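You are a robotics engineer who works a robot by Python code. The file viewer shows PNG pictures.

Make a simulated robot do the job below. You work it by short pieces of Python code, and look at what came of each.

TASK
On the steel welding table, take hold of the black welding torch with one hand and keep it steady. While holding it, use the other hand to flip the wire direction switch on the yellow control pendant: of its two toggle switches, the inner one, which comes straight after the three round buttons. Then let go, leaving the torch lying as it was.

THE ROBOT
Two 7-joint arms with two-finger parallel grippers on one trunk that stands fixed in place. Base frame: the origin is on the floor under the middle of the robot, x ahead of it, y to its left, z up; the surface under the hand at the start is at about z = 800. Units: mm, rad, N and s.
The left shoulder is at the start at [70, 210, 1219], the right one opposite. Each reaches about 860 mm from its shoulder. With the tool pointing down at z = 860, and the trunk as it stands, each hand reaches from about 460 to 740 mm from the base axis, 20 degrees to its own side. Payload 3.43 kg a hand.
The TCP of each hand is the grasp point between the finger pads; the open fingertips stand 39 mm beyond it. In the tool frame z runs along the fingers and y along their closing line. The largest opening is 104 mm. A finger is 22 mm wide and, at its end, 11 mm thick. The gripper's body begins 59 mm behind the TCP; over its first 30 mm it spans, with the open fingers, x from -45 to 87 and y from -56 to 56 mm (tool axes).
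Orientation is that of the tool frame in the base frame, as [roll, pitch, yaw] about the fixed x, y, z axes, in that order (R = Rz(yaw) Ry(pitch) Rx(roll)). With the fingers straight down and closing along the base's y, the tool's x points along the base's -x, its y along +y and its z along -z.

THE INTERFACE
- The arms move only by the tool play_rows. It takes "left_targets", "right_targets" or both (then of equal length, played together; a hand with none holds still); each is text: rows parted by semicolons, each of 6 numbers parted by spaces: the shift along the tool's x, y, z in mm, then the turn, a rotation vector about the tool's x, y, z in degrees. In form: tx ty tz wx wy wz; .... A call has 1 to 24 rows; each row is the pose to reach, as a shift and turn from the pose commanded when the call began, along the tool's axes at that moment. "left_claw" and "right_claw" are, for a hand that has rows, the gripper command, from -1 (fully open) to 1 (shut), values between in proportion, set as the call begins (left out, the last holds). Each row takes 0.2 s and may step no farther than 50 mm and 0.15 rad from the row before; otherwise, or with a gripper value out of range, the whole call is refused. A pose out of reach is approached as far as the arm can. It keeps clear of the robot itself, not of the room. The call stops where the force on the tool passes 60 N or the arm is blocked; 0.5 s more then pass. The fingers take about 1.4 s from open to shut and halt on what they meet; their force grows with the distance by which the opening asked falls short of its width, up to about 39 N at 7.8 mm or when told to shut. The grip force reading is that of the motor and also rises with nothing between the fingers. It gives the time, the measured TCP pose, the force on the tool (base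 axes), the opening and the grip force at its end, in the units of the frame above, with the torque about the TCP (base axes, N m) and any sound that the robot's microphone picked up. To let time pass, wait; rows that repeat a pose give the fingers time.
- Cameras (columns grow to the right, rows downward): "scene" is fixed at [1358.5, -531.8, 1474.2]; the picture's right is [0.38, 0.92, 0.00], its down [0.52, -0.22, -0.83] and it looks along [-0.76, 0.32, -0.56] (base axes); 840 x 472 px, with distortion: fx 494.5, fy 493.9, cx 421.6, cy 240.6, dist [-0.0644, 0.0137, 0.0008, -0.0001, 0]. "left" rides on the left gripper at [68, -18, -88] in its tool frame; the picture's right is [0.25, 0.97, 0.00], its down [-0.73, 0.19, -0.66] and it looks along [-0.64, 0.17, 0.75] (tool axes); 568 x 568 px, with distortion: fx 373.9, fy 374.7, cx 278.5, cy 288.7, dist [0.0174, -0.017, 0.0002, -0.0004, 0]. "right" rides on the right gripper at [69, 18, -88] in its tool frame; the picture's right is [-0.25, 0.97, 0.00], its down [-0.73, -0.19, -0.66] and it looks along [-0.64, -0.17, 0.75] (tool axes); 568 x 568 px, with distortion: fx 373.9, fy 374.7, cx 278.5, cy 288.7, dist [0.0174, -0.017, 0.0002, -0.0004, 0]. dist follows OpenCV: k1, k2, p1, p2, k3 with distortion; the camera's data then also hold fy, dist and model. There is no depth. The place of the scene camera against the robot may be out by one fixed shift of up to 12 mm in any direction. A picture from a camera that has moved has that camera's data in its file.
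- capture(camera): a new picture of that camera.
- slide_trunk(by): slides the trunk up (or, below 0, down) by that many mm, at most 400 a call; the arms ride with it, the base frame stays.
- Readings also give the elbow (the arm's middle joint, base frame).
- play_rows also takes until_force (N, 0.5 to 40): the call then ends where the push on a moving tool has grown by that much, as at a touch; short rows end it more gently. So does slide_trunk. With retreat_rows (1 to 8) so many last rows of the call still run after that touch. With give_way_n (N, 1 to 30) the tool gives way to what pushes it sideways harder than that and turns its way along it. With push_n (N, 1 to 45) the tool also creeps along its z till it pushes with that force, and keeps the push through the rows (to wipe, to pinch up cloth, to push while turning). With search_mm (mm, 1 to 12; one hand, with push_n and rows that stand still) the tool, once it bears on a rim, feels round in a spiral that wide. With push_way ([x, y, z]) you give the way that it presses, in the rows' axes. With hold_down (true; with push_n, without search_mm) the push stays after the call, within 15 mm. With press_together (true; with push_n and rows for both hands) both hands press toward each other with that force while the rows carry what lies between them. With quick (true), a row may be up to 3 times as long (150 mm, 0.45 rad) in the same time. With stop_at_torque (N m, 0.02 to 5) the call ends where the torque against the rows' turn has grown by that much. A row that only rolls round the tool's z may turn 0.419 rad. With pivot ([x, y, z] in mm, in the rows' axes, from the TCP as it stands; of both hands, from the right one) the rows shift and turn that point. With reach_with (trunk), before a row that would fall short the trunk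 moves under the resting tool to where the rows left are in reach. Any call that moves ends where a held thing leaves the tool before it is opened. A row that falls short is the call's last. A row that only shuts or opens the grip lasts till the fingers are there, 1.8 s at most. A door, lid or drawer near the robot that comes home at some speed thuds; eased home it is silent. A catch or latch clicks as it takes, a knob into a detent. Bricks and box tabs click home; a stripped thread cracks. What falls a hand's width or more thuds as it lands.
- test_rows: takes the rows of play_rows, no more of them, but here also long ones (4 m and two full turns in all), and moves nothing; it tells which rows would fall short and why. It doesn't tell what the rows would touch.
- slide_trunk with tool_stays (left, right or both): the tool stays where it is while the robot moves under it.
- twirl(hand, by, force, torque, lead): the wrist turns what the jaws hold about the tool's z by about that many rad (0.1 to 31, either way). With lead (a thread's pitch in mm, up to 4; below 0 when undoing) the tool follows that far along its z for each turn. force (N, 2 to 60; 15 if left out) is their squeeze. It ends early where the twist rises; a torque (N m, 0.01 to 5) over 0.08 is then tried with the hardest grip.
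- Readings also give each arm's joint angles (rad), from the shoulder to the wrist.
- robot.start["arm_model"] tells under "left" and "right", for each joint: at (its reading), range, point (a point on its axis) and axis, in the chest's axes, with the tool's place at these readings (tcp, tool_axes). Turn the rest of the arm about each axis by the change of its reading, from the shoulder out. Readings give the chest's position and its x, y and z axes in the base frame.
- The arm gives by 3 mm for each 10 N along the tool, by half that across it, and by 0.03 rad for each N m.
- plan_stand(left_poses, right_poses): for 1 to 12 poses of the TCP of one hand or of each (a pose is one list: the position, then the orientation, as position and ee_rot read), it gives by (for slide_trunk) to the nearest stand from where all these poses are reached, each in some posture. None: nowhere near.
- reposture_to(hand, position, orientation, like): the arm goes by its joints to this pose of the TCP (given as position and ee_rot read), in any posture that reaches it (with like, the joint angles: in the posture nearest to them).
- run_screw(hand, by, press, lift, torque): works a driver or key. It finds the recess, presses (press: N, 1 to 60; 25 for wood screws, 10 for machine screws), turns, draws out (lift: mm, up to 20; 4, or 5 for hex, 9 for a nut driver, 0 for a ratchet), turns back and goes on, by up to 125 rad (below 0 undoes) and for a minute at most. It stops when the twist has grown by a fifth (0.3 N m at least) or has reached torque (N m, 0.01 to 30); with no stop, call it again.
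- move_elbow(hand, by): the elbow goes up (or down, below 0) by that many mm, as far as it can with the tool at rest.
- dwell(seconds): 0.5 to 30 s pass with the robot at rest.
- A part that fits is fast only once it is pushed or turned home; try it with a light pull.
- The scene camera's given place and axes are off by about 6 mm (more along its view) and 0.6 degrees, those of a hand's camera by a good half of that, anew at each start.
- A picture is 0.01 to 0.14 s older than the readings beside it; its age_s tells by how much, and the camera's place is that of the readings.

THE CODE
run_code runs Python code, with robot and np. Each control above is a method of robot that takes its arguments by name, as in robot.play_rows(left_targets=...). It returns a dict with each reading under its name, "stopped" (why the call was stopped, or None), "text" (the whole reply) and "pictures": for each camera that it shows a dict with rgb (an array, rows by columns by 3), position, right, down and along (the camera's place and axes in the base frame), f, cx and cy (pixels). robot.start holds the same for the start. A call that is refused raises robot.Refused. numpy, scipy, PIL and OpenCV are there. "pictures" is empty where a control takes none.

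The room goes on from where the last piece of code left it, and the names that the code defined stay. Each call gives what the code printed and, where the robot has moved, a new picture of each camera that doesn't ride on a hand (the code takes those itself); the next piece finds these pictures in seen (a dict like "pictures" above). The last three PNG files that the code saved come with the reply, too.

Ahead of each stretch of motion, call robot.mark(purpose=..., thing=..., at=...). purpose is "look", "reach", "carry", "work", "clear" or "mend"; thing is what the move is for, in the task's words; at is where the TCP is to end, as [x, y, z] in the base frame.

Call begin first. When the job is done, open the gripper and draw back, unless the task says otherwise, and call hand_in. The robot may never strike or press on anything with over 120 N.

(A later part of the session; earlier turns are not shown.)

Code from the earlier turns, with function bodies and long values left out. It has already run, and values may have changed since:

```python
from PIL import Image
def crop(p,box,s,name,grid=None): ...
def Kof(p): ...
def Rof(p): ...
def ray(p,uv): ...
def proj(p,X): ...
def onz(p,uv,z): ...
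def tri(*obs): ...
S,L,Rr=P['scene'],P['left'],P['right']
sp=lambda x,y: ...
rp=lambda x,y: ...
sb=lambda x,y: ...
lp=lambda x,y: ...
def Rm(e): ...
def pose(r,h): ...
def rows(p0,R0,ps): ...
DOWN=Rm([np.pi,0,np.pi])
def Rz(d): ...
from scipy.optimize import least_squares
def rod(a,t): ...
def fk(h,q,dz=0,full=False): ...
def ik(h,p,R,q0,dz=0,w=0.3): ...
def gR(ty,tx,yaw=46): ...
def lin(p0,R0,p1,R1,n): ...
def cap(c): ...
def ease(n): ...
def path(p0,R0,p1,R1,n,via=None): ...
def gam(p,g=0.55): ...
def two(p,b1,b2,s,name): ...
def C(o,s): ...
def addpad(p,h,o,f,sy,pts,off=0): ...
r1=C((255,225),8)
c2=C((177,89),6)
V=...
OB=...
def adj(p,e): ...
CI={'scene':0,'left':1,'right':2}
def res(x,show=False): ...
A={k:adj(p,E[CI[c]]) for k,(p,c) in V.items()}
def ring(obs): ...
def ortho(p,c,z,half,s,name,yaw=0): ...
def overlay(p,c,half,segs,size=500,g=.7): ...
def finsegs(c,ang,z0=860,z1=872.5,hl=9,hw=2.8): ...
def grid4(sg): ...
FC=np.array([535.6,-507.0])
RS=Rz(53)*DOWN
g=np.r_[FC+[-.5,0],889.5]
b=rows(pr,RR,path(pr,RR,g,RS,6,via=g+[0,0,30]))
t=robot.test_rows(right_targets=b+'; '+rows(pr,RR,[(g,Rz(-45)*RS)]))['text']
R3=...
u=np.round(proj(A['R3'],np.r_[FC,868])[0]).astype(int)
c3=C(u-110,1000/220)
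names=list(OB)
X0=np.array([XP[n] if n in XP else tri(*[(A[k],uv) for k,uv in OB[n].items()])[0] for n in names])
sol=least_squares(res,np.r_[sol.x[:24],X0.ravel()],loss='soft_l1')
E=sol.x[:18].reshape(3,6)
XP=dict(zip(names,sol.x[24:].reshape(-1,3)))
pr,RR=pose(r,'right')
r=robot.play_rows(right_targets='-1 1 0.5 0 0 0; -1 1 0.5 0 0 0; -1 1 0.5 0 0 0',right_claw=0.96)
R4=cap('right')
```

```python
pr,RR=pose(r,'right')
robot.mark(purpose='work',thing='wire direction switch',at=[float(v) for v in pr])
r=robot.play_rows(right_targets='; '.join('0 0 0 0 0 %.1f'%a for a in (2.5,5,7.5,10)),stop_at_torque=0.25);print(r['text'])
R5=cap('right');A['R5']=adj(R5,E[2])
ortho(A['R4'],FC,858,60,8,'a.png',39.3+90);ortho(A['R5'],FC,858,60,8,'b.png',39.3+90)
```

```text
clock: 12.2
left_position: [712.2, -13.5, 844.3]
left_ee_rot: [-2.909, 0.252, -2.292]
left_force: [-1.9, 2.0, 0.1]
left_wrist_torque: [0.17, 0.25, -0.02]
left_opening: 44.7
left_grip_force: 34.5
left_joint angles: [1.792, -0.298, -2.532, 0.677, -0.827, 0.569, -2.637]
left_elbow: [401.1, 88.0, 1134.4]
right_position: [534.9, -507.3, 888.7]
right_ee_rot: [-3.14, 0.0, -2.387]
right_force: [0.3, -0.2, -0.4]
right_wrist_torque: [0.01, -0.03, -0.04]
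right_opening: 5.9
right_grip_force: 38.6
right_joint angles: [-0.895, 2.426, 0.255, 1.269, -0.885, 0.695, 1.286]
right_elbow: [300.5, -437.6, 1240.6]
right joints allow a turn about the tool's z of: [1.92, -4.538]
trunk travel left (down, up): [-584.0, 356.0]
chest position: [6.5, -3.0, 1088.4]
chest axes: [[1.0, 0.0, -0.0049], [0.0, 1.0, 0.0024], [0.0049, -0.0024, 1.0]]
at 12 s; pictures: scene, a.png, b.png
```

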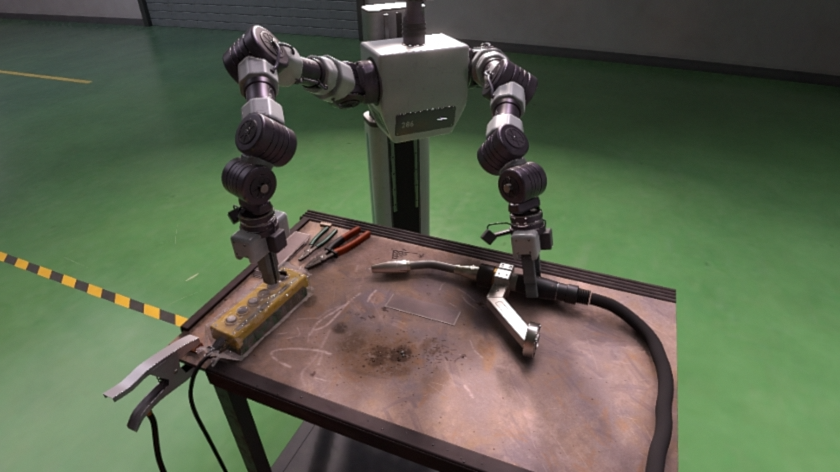

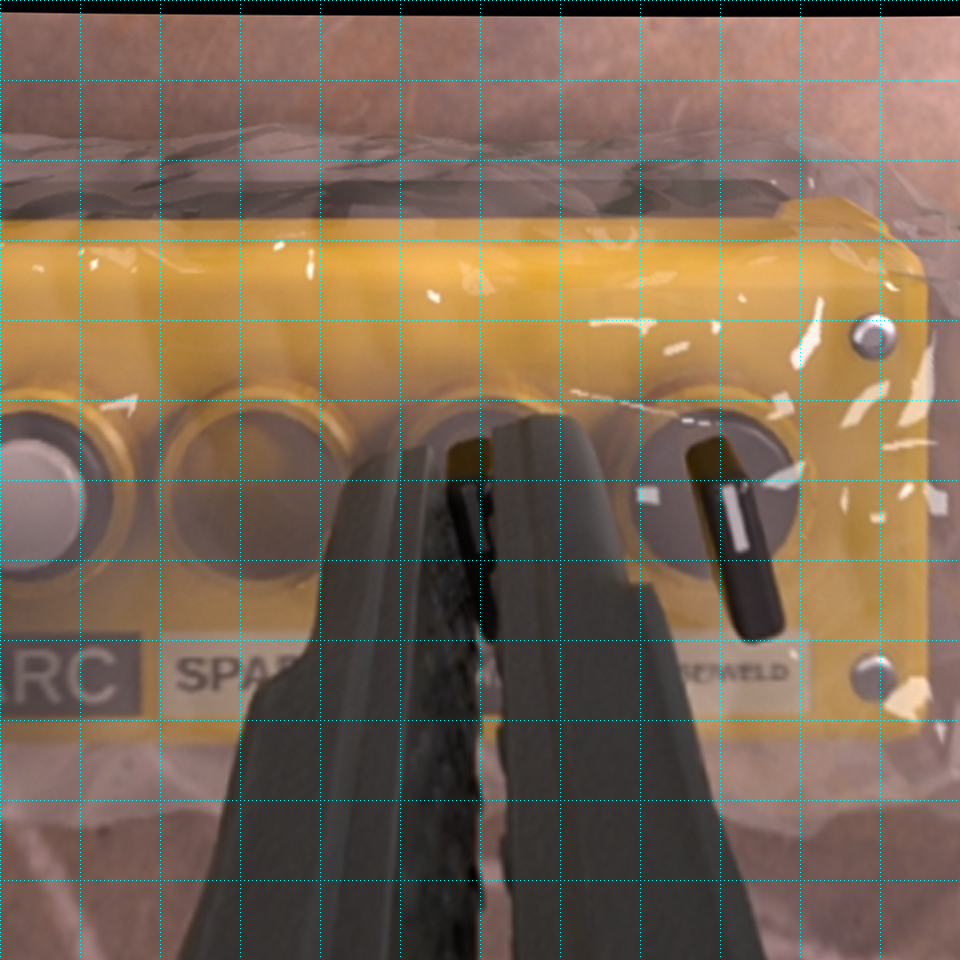

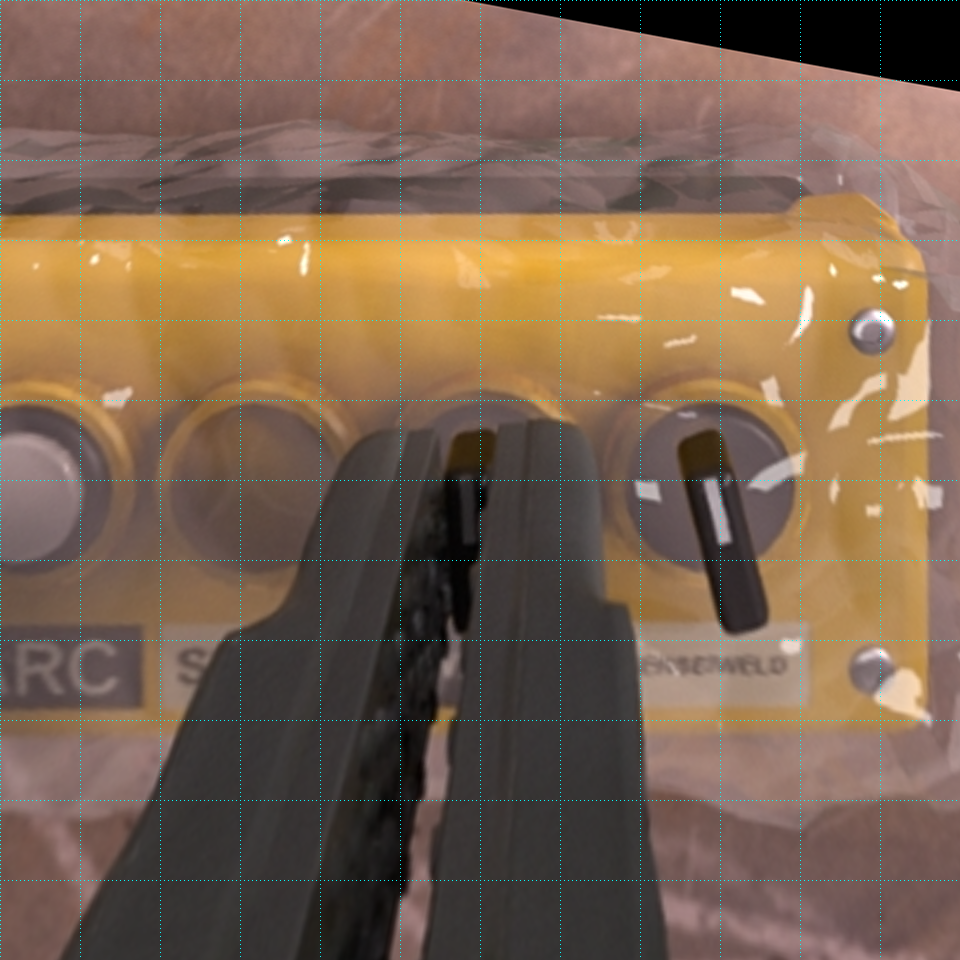

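```python
r=robot.play_rows(right_targets='; '.join('0 0 0 0 0 %.1f'%a for a in (3,6,9,12,14,16,18,19.5,21)),stop_at_torque=0.15);print(r['text'])
R6=cap('right');A['R6']=adj(R6,E[2])
ortho(A['R6'],FC,858,60,8,'b.png',39.3+90);print('yaw',np.degrees(r['right_ee_rot'][2])+180)
```

```text
clock: 14.2
left_position: [712.2, -13.4, 844.2]
left_ee_rot: [-2.909, 0.252, -2.292]
left_force: [-1.6, 1.0, -0.2]
left_wrist_torque: [0.15, 0.3, 0.01]
left_opening: 44.7
left_grip_force: 33.9
left_joint angles: [1.792, -0.3, -2.532, 0.675, -0.827, 0.571, -2.635]
left_elbow: [399.1, 89.0, 1137.4]
right_position: [538.2, -505.2, 887.9]
right_ee_rot: [3.139, -0.001, -2.746]
right_force: [-1.4, 1.2, -1.0]
right_wrist_torque: [-0.02, 0.08, 0.0]
right_opening: 5.9
right_grip_force: 37.9
right_joint angles: [-0.927, 2.407, 0.337, 1.232, -0.972, 0.675, 1.588]
right_elbow: [301.5, -440.1, 1231.6]
right joints allow a turn about the tool's z of: [1.571, -4.887]
trunk travel left (down, up): [-584.0, 356.0]
chest position: [6.4, -2.6, 1088.4]
chest axes: [[1.0, 0.0, -0.0048], [0.0, 1.0, 0.002], [0.0048, -0.002, 1.0]]
yaw 22.66578945707593
at 14 s; pictures: scene, b.png
```

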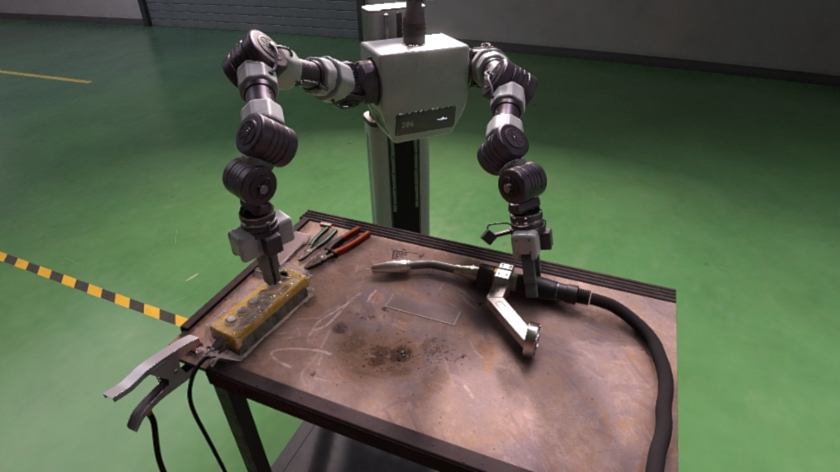

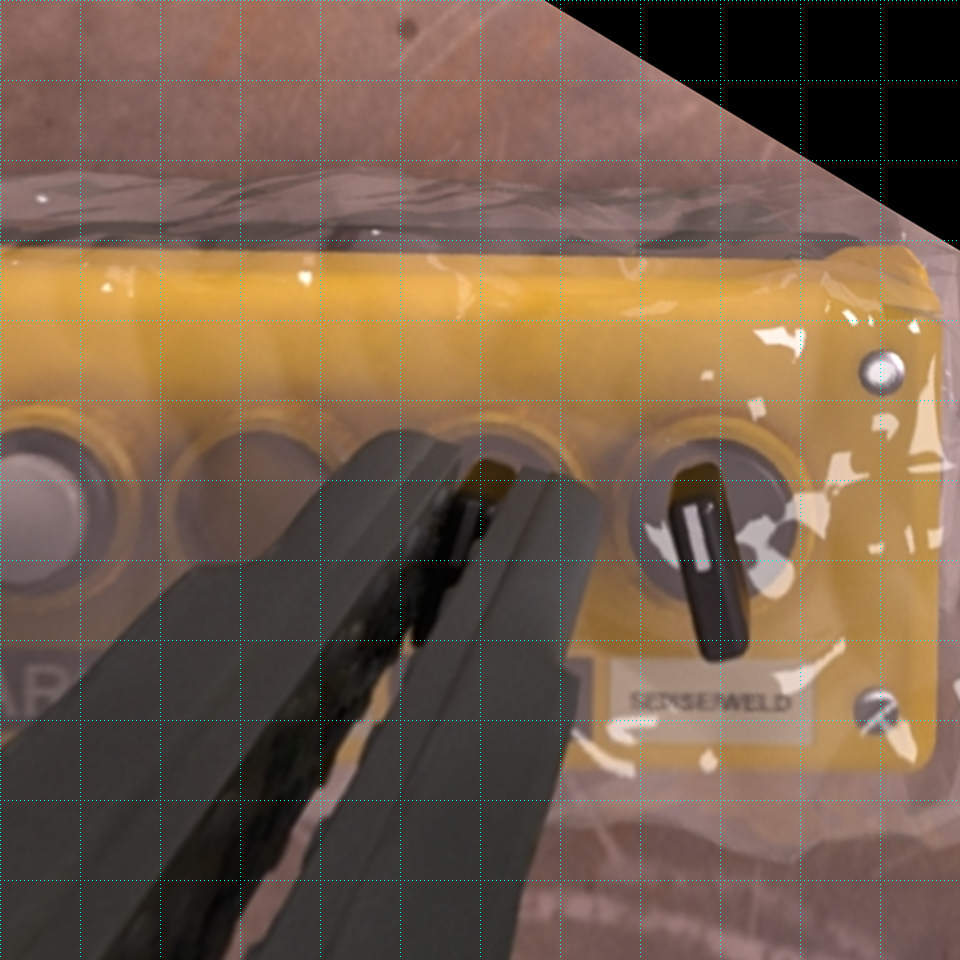

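```python
pr,RR=pose(r,'right');d=RR.inv().apply([-2.2,-1.6,0])
r=robot.play_rows(right_targets='; '.join('%.2f %.2f 0 0 0 %.1f'%(d[0]*t,d[1]*t,5*t) for t in (1/3,2/3,1)),stop_at_torque=0.12);print(r['text'])
R7=cap('right');A['R7']=adj(R7,E[2])
ortho(A['R7'],FC,858,60,8,'b.png',39.3+90);print('yaw',np.degrees(r['right_ee_rot'][2])+180)
```

```text
clock: 15.2
left_position: [712.2, -13.5, 844.3]
left_ee_rot: [-2.909, 0.252, -2.292]
left_force: [-0.4, 1.9, 0.1]
left_wrist_torque: [0.18, 0.18, 0.08]
left_opening: 44.7
left_grip_force: 34.6
left_joint angles: [1.794, -0.298, -2.531, 0.679, -0.827, 0.569, -2.635]
left_elbow: [403.5, 87.6, 1137.2]
right_position: [533.8, -506.6, 887.9]
right_ee_rot: [3.142, -0.001, -2.839]
right_force: [0.1, -0.1, 0.7]
right_wrist_torque: [-0.08, -0.06, -0.02]
right_opening: 5.9
right_grip_force: 37.9
right_joint angles: [-0.923, 2.391, 0.354, 1.237, -0.995, 0.658, 1.669]
right_elbow: [298.5, -444.1, 1225.8]
right joints allow a turn about the tool's z of: [1.571, -4.887]
trunk travel left (down, up): [-584.0, 356.0]
chest position: [6.6, -3.1, 1088.4]
chest axes: [[1.0, 0.0001, -0.0049], [-0.0001, 1.0, 0.0025], [0.0049, -0.0025, 1.0]]
yaw 17.3372819623593
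at 15 s; pictures: scene, b.png
```

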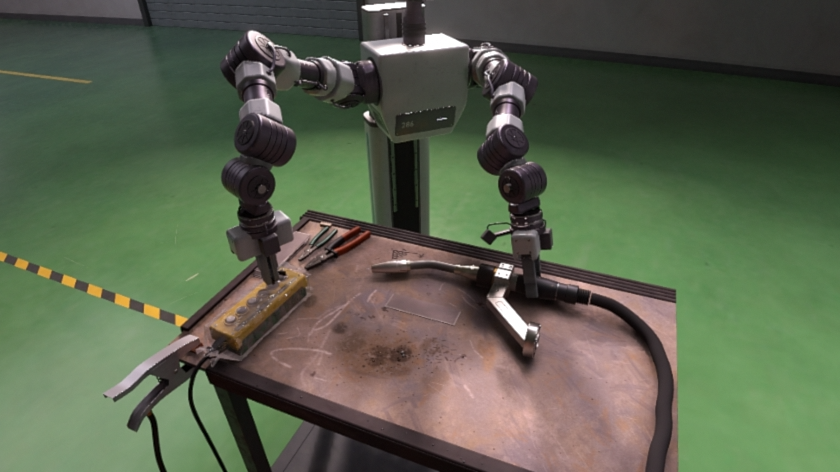

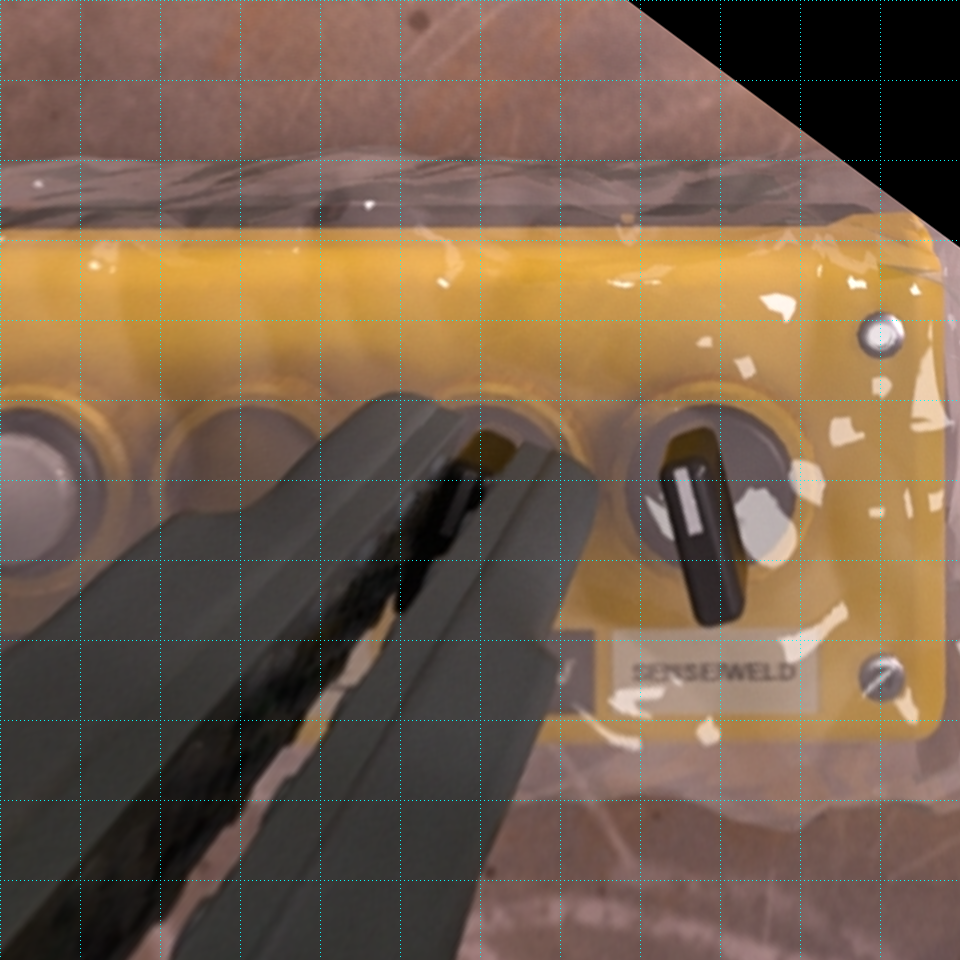

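```python
r=robot.play_rows(right_targets='; '.join('0 0 0 0 0 %.1f'%a for a in (3,6,9,11,13)),stop_at_torque=0.12);print(r['text'])
R8=cap('right');A['R8']=adj(R8,E[2])
ortho(A['R8'],FC,858,60,8,'b.png',39.3+90);print('yaw',np.degrees(r['right_ee_rot'][2])+180)
```

```text
clock: 16.5
left_position: [712.2, -13.5, 844.2]
left_ee_rot: [-2.909, 0.252, -2.292]
left_force: [-0.7, 0.7, 0.2]
left_wrist_torque: [0.13, -0.02, 0.0]
left_opening: 44.7
left_grip_force: 35.0
left_joint angles: [1.792, -0.298, -2.532, 0.675, -0.827, 0.571, -2.635]
left_elbow: [401.0, 86.7, 1138.8]
right_position: [533.7, -506.9, 888.4]
right_ee_rot: [3.141, 0.0, -3.064]
right_force: [0.1, 1.6, 0.5]
right_wrist_torque: [0.09, 0.14, -0.01]
right_opening: 5.9
right_grip_force: 38.1
right_joint angles: [-0.937, 2.375, 0.405, 1.222, -1.044, 0.639, 1.861]
right_elbow: [301.8, -447.4, 1221.8]
right joints allow a turn about the tool's z of: [1.396, -5.236]
trunk travel left (down, up): [-584.0, 356.0]
chest position: [6.5, -2.9, 1088.3]
chest axes: [[1.0, 0.0, -0.0049], [0.0, 1.0, 0.0023], [0.0049, -0.0023, 1.0]]
yaw 4.445731571915758
at 16 s; pictures: scene, b.png
```

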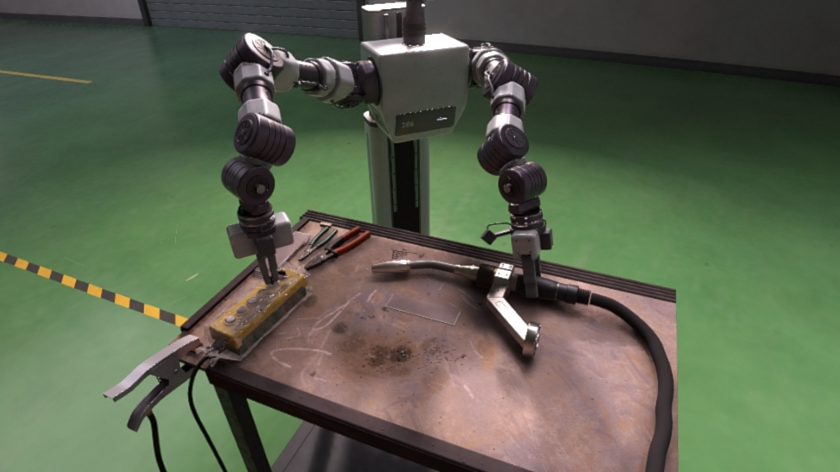

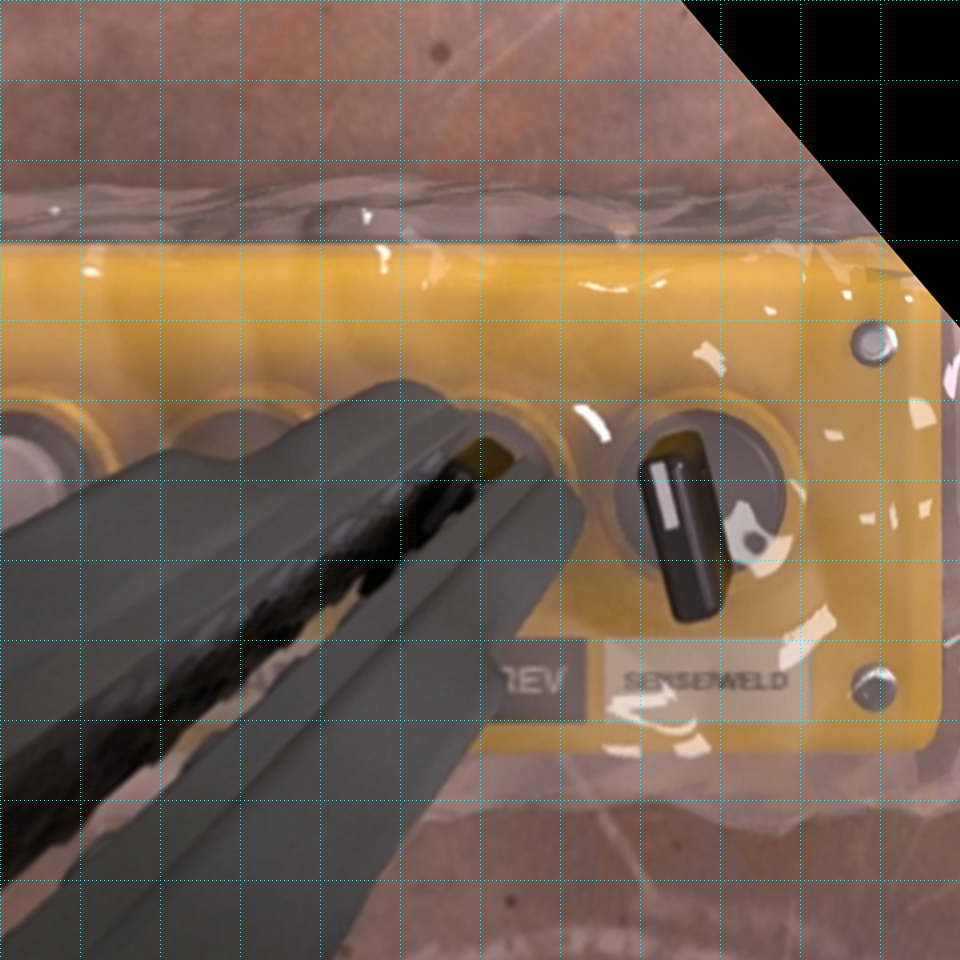

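```python
r=robot.play_rows(right_targets='; '.join('0 0 0 0 0 %.1f'%a for a in (3,6,9,12,15)),stop_at_torque=0.12);print(r['text'])
R9=cap('right');A['R9']=adj(R9,E[2])
ortho(A['R9'],FC,858,60,8,'b.png',39.3+90);print('yaw',np.degrees(r['right_ee_rot'][2])+180)
```

```text
clock: 17.9
left_position: [712.2, -13.6, 844.4]
left_ee_rot: [-2.911, 0.254, -2.292]
left_force: [1.5, 1.6, 0.2]
left_wrist_torque: [0.12, 0.0, 0.03]
left_opening: 44.7
left_grip_force: 34.6
left_joint angles: [1.792, -0.302, -2.536, 0.672, -0.829, 0.574, -2.637]
left_elbow: [401.3, 87.4, 1137.9]
right_position: [534.2, -506.4, 887.9]
right_ee_rot: [-3.14, -0.003, 3.012]
right_force: [-0.9, 0.3, 0.1]
right_wrist_torque: [-0.01, -0.11, -0.01]
right_opening: 5.9
right_grip_force: 37.9
right_joint angles: [-0.956, 2.367, 0.45, 1.206, -1.087, 0.621, 2.04]
right_elbow: [295.2, -450.8, 1218.8]
right joints allow a turn about the tool's z of: [1.047, -5.411]
trunk travel left (down, up): [-584.0, 356.0]
chest position: [6.4, -2.9, 1088.4]
chest axes: [[1.0, -0.0001, -0.0048], [0.0001, 1.0, 0.0023], [0.0048, -0.0023, 1.0]]
heard: click
stopped in row 5 (right hand): the torque grew by the amount asked; the commanded pose is now the measured one
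yaw 352.57488789340397
at 18 s; pictures: scene, b.png
```

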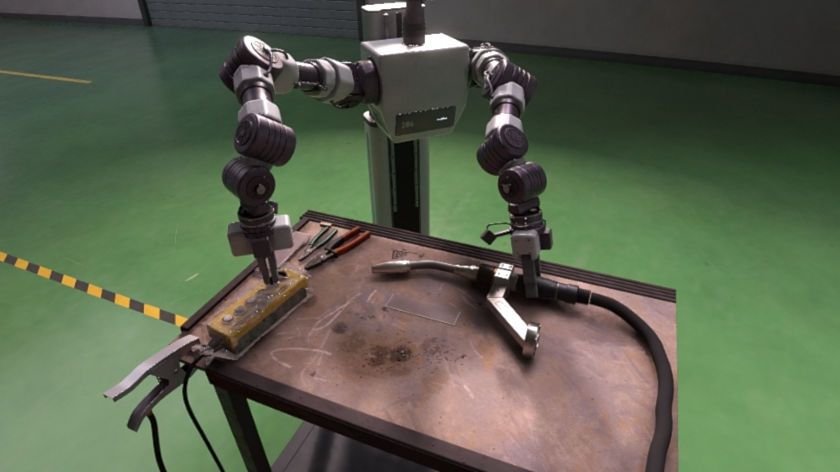

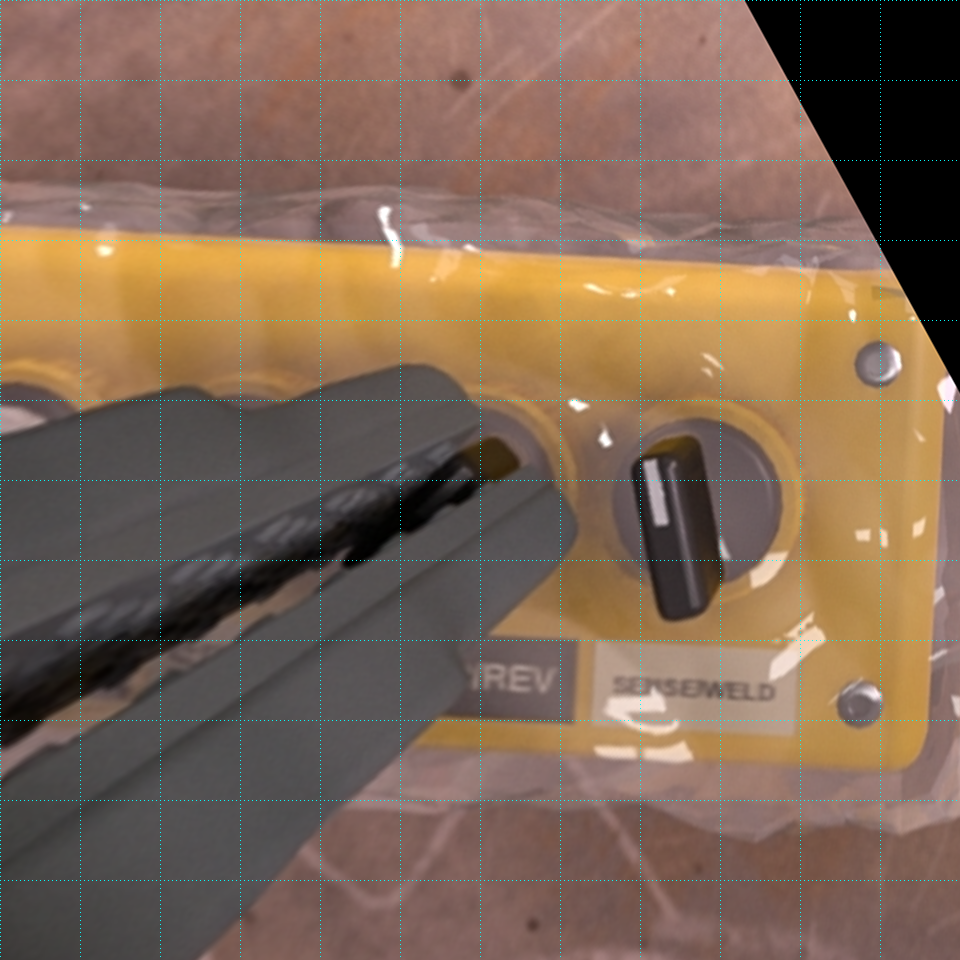

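```python
pr,RR=pose(r,'right');g=pr+[-15,0,100]
b=rows(pr,RR,path(pr,RR,g,RR,5,via=pr+[0,0,55]))
t=robot.test_rows(right_targets=b)['text'];print(t)
if 'every row' in t:
    robot.mark(purpose='clear',thing='wire direction switch',at=[float(v) for v in g])
    r=robot.play_rows(right_targets='0 0 0 0 0 0',right_claw=0.72);print(r['right_opening'],r['right_force'],r['stopped'],[l for l in r['text'].split('\n') if 'heard' in l])
    if r['right_opening']>10:
        r=robot.play_rows(right_targets=b);print(r['text'])
    R10=cap('right');A['R10']=adj(R10,E[2])
    ortho(A['R2'],FC,874,60,8,'a.png',39.3+90);ortho(A['R10'],FC,874,60,8,'b.png',39.3+90);crop(R10,(0,0,568,400),2,'c.png')
```

```text
every row is in reach
14.7 [0.5, 0.2, 0.0] None []
clock: 20.8
left_position: [712.2, -13.5, 844.3]
left_ee_rot: [-2.911, 0.252, -2.29]
left_force: [1.9, 1.9, 0.3]
left_wrist_torque: [0.12, 0.02, 0.12]
left_opening: 44.7
left_grip_force: 35.0
left_joint angles: [1.791, -0.302, -2.536, 0.672, -0.829, 0.574, -2.635]
left_elbow: [401.3, 87.6, 1136.4]
right_position: [520.5, -508.2, 985.6]
right_ee_rot: [-3.14, -0.005, 3.012]
right_force: [0.0, 0.7, -0.2]
right_wrist_torque: [0.0, 0.02, 0.01]
right_opening: 14.7
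right_grip_force: 0.1
right_joint angles: [-0.756, 2.442, 0.349, 1.164, -1.248, 0.777, 1.916]
right_elbow: [279.7, -431.4, 1273.1]
right joints allow a turn about the tool's z of: [1.222, -5.061]
trunk travel left (down, up): [-584.0, 356.0]
chest position: [6.5, -2.6, 1088.4]
chest axes: [[1.0, 0.0, -0.0049], [0.0, 1.0, 0.002], [0.0049, -0.002, 1.0]]
at 21 s; pictures: scene, a.png, b.png, c.png
```

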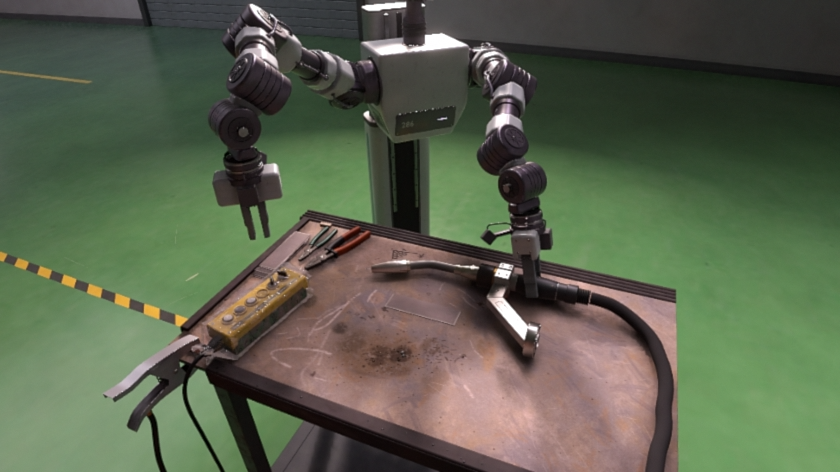

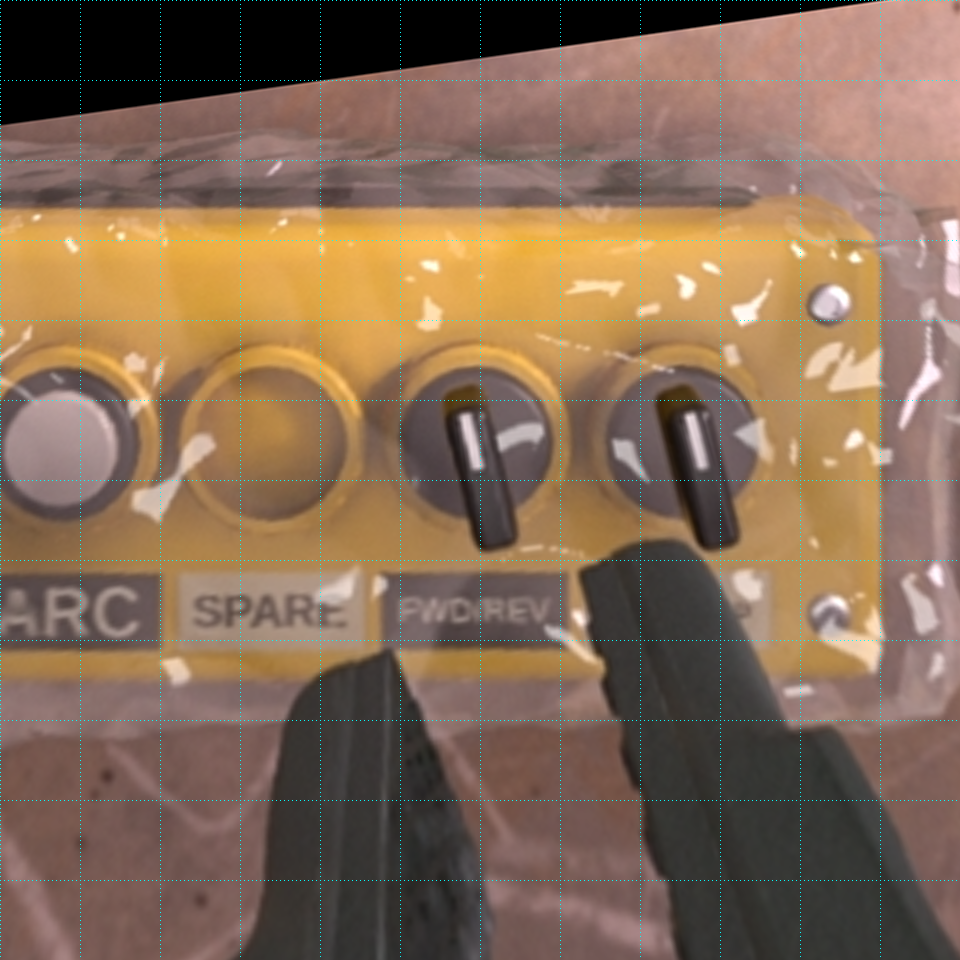

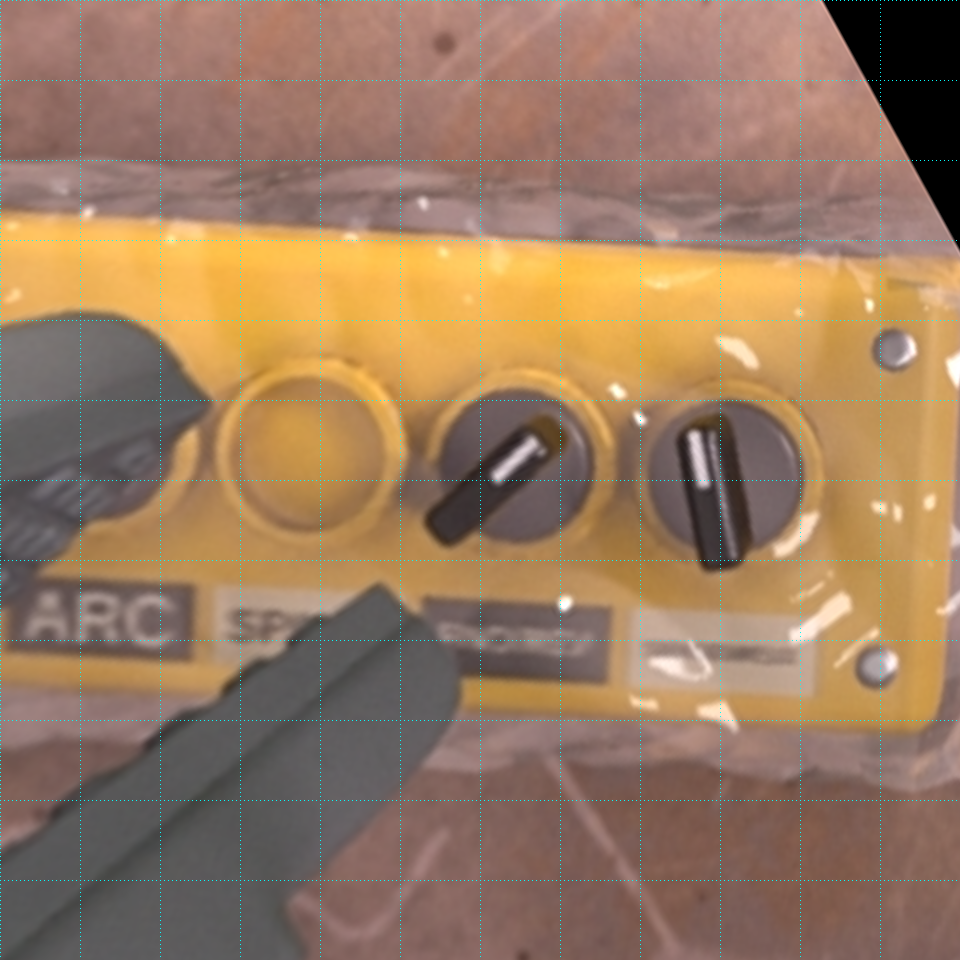

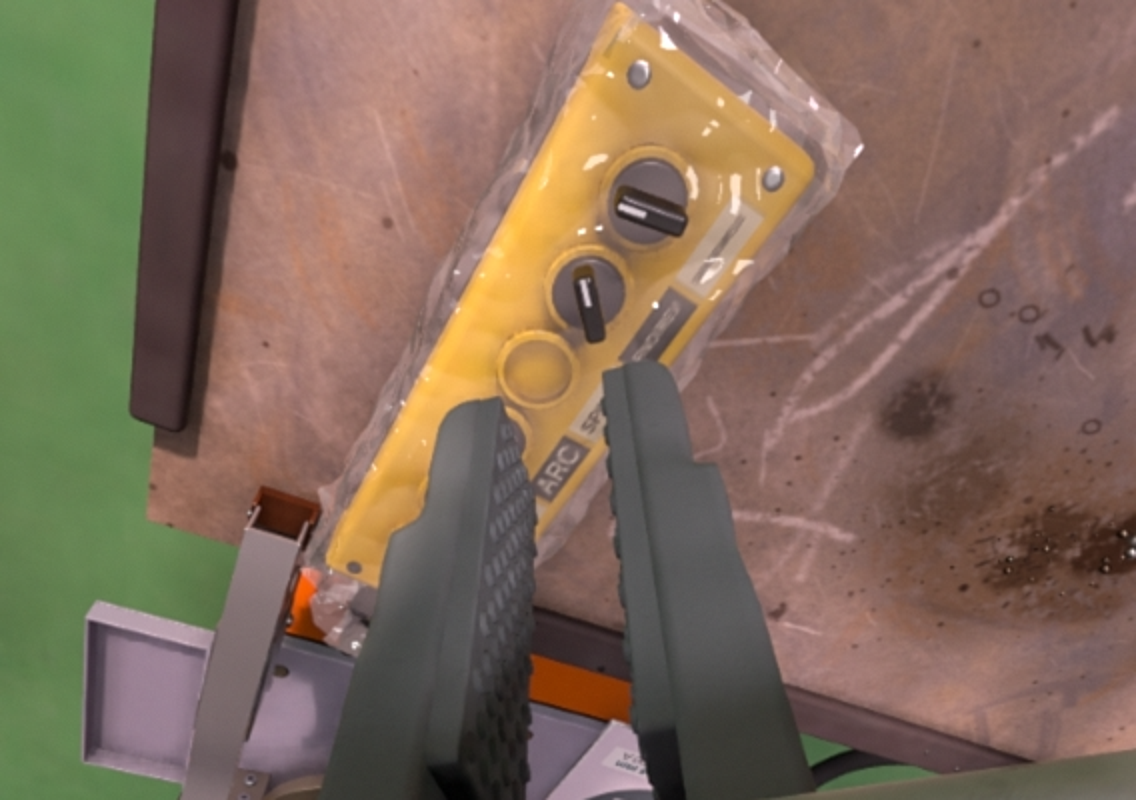

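```python
pl,Rl=pose(r,'left');pr,RR=pose(r,'right');zL=Rl.apply([0,0,1])
m=pl-50*zL;g=m+[-55,5,95];gr=pr+[-45,0,35]
t=robot.test_rows(left_targets=rows(pl,Rl,[(m,Rl),(g,Rl)]),right_targets=rows(pr,RR,[(pr,RR),(gr,RR)]))['text'];print(t)
if 'every row' in t:
    robot.mark(purpose='clear',thing='black welding torch',at=[float(v) for v in g])
    r=robot.play_rows(left_targets='0 0 0 0 0 0',left_claw=1-2*56/104);print(r['left_opening'],r['left_force'],r['stopped'])
    if r['left_opening']>50:
        r=robot.play_rows(left_targets='0 0 -18 0 0 0; 0 0 -50 0 0 0')
        pl,Rl=pose(r,'left')
        r=robot.play_rows(left_targets=rows(pl,Rl,path(pl,Rl,g,Rl,5)),right_targets=rows(pr,RR,path(pr,RR,gr,RR,5)),left_claw=-1,right_claw=-1);print(r['text'])
    SF=cap('scene');LF=adj(cap('left'),E[1]);RF=adj(cap('right'),E[2])
    print(proj(LF,[XP['hs'],XP['s4'],XP['s3']]))
    Image.fromarray(np.vstack([S['rgb'][200:440,90:700],SF['rgb'][200:440,90:700]])).resize((1220,960),Image.BICUBIC).save('a.png')
    crop(LF,(0,0,568,400),2,'b.png',20);crop(RF,(0,0,568,400),2,'c.png')
```

```text
every row is in reach
55.7 [-0.4, 0.8, 0.6] None
clock: 25.2
left_position: [641.0, -11.6, 989.8]
left_ee_rot: [-2.91, 0.248, -2.29]
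left_force: [0.6, 0.6, -0.3]
left_wrist_torque: [-0.03, 0.0, 0.0]
left_opening: 104.1
left_grip_force: 0.2
left_joint angles: [2.197, -0.14, -2.281, 1.169, -0.988, 0.532, -2.532]
left_elbow: [362.5, 138.6, 1276.7]
right_position: [474.5, -507.5, 1020.8]
right_ee_rot: [3.141, -0.004, 3.011]
right_force: [0.3, 0.2, -0.8]
right_wrist_torque: [-0.02, 0.03, 0.01]
right_opening: 103.8
right_grip_force: 0.1
right_joint angles: [-0.545, 2.402, 0.269, 1.351, -1.286, 0.763, 1.944]
right_elbow: [232.8, -444.3, 1304.2]
left joints allow a turn about the tool's z of: [0.698, -5.76]
right joints allow a turn about the tool's z of: [1.047, -5.061]
trunk travel left (down, up): [-584.0, 356.0]
chest position: [4.8, -2.6, 1089.6]
chest axes: [[1.0, 0.0, -0.0041], [0.0, 1.0, 0.0022], [0.0041, -0.0022, 1.0]]
[[250.48 134.8 ]
 [291.47  34.49]
 [235.97  11.26]]
at 25 s; pictures: scene, a.png, b.png, c.png
```

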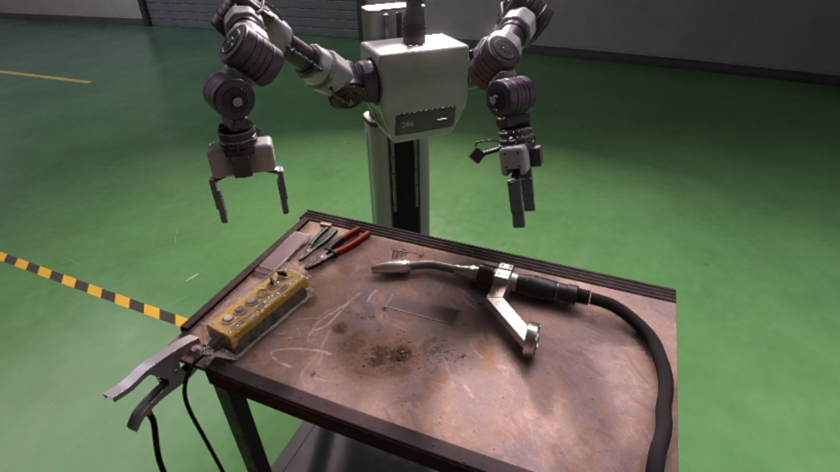

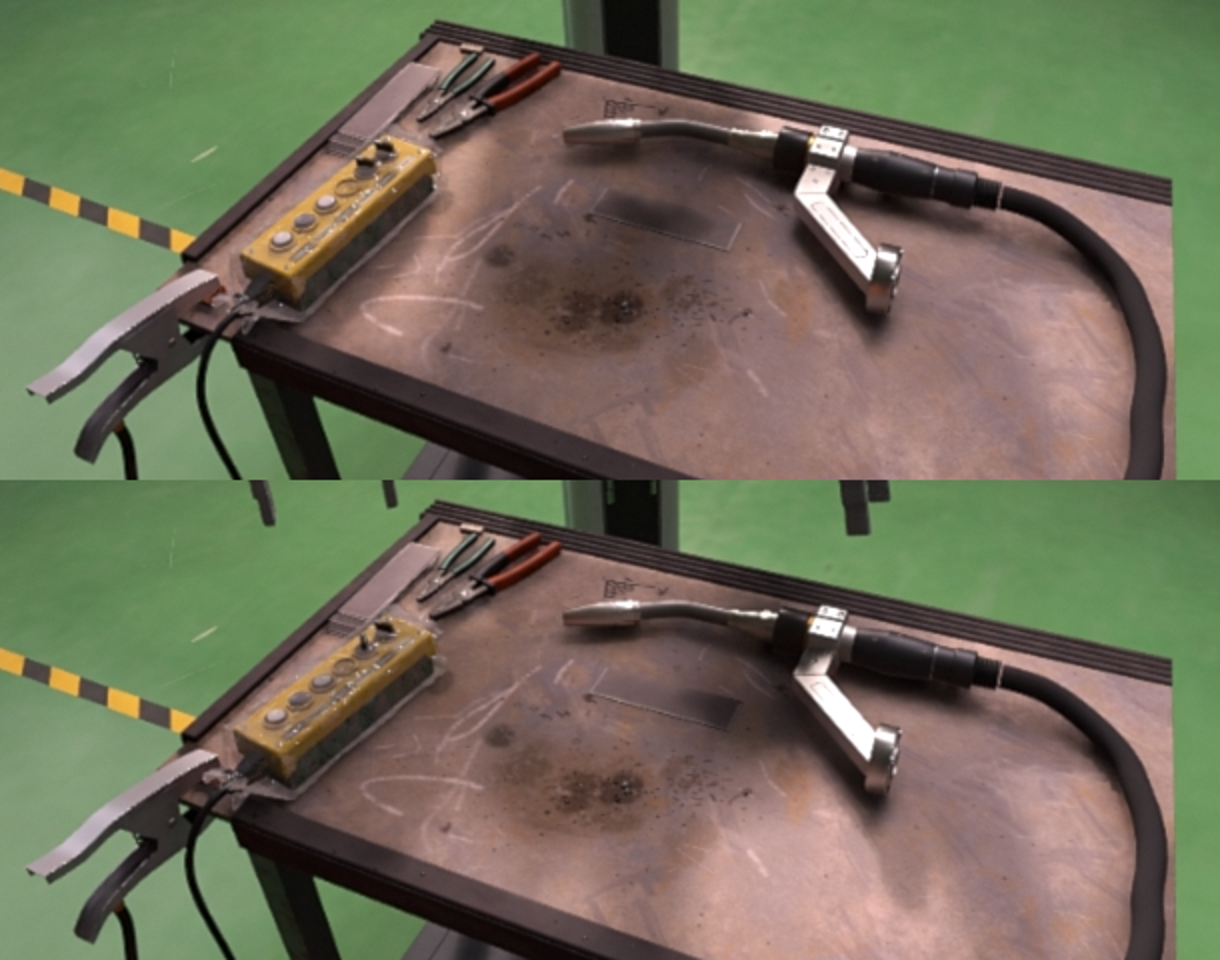

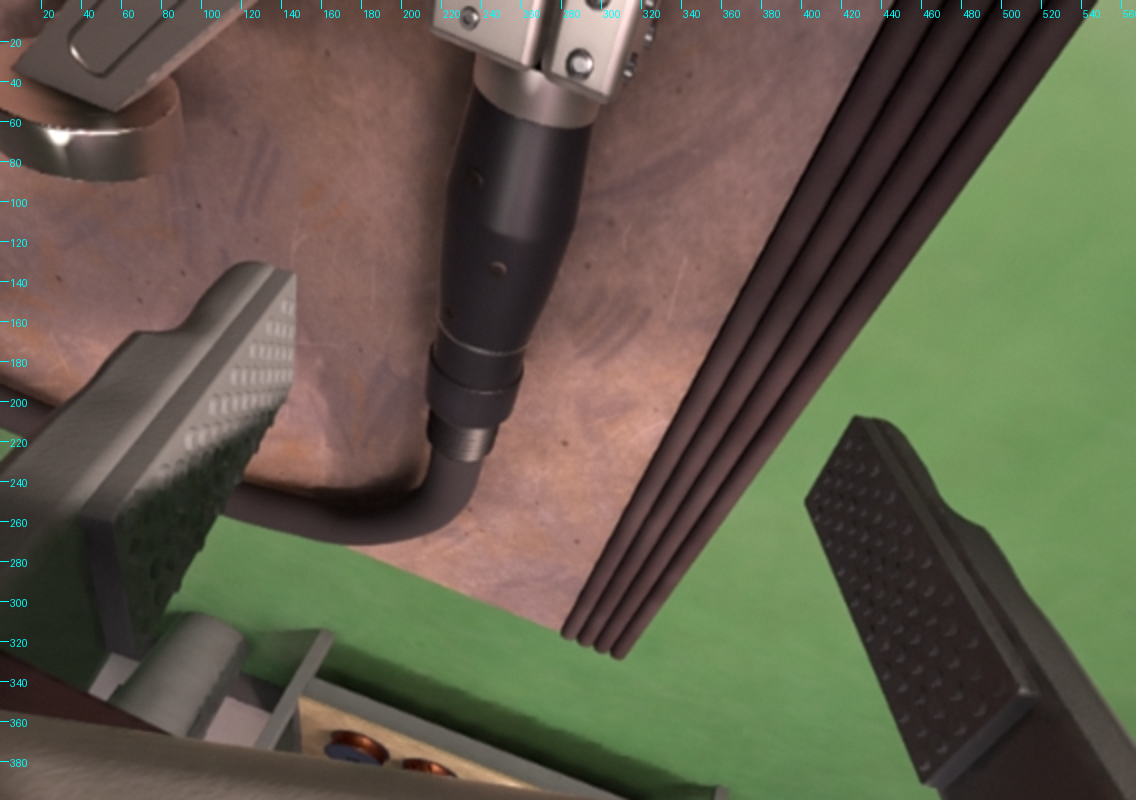

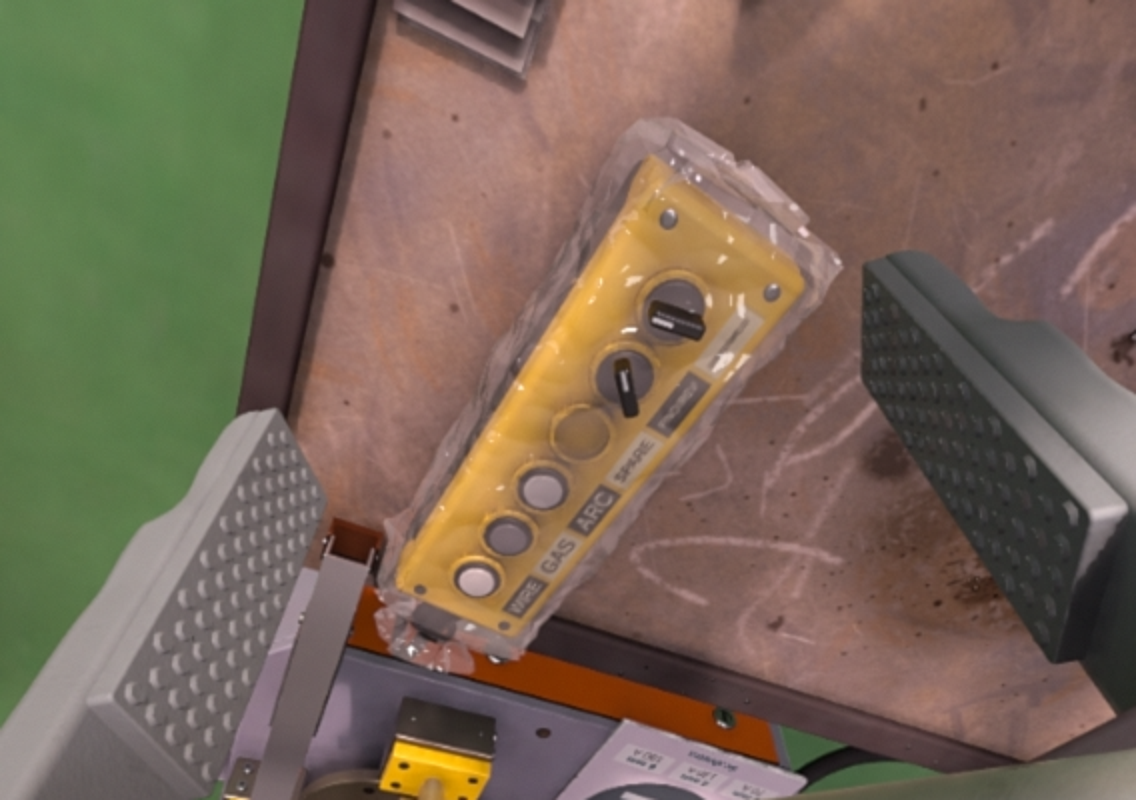

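Request:
hand_in()

```text
Handed in.
```

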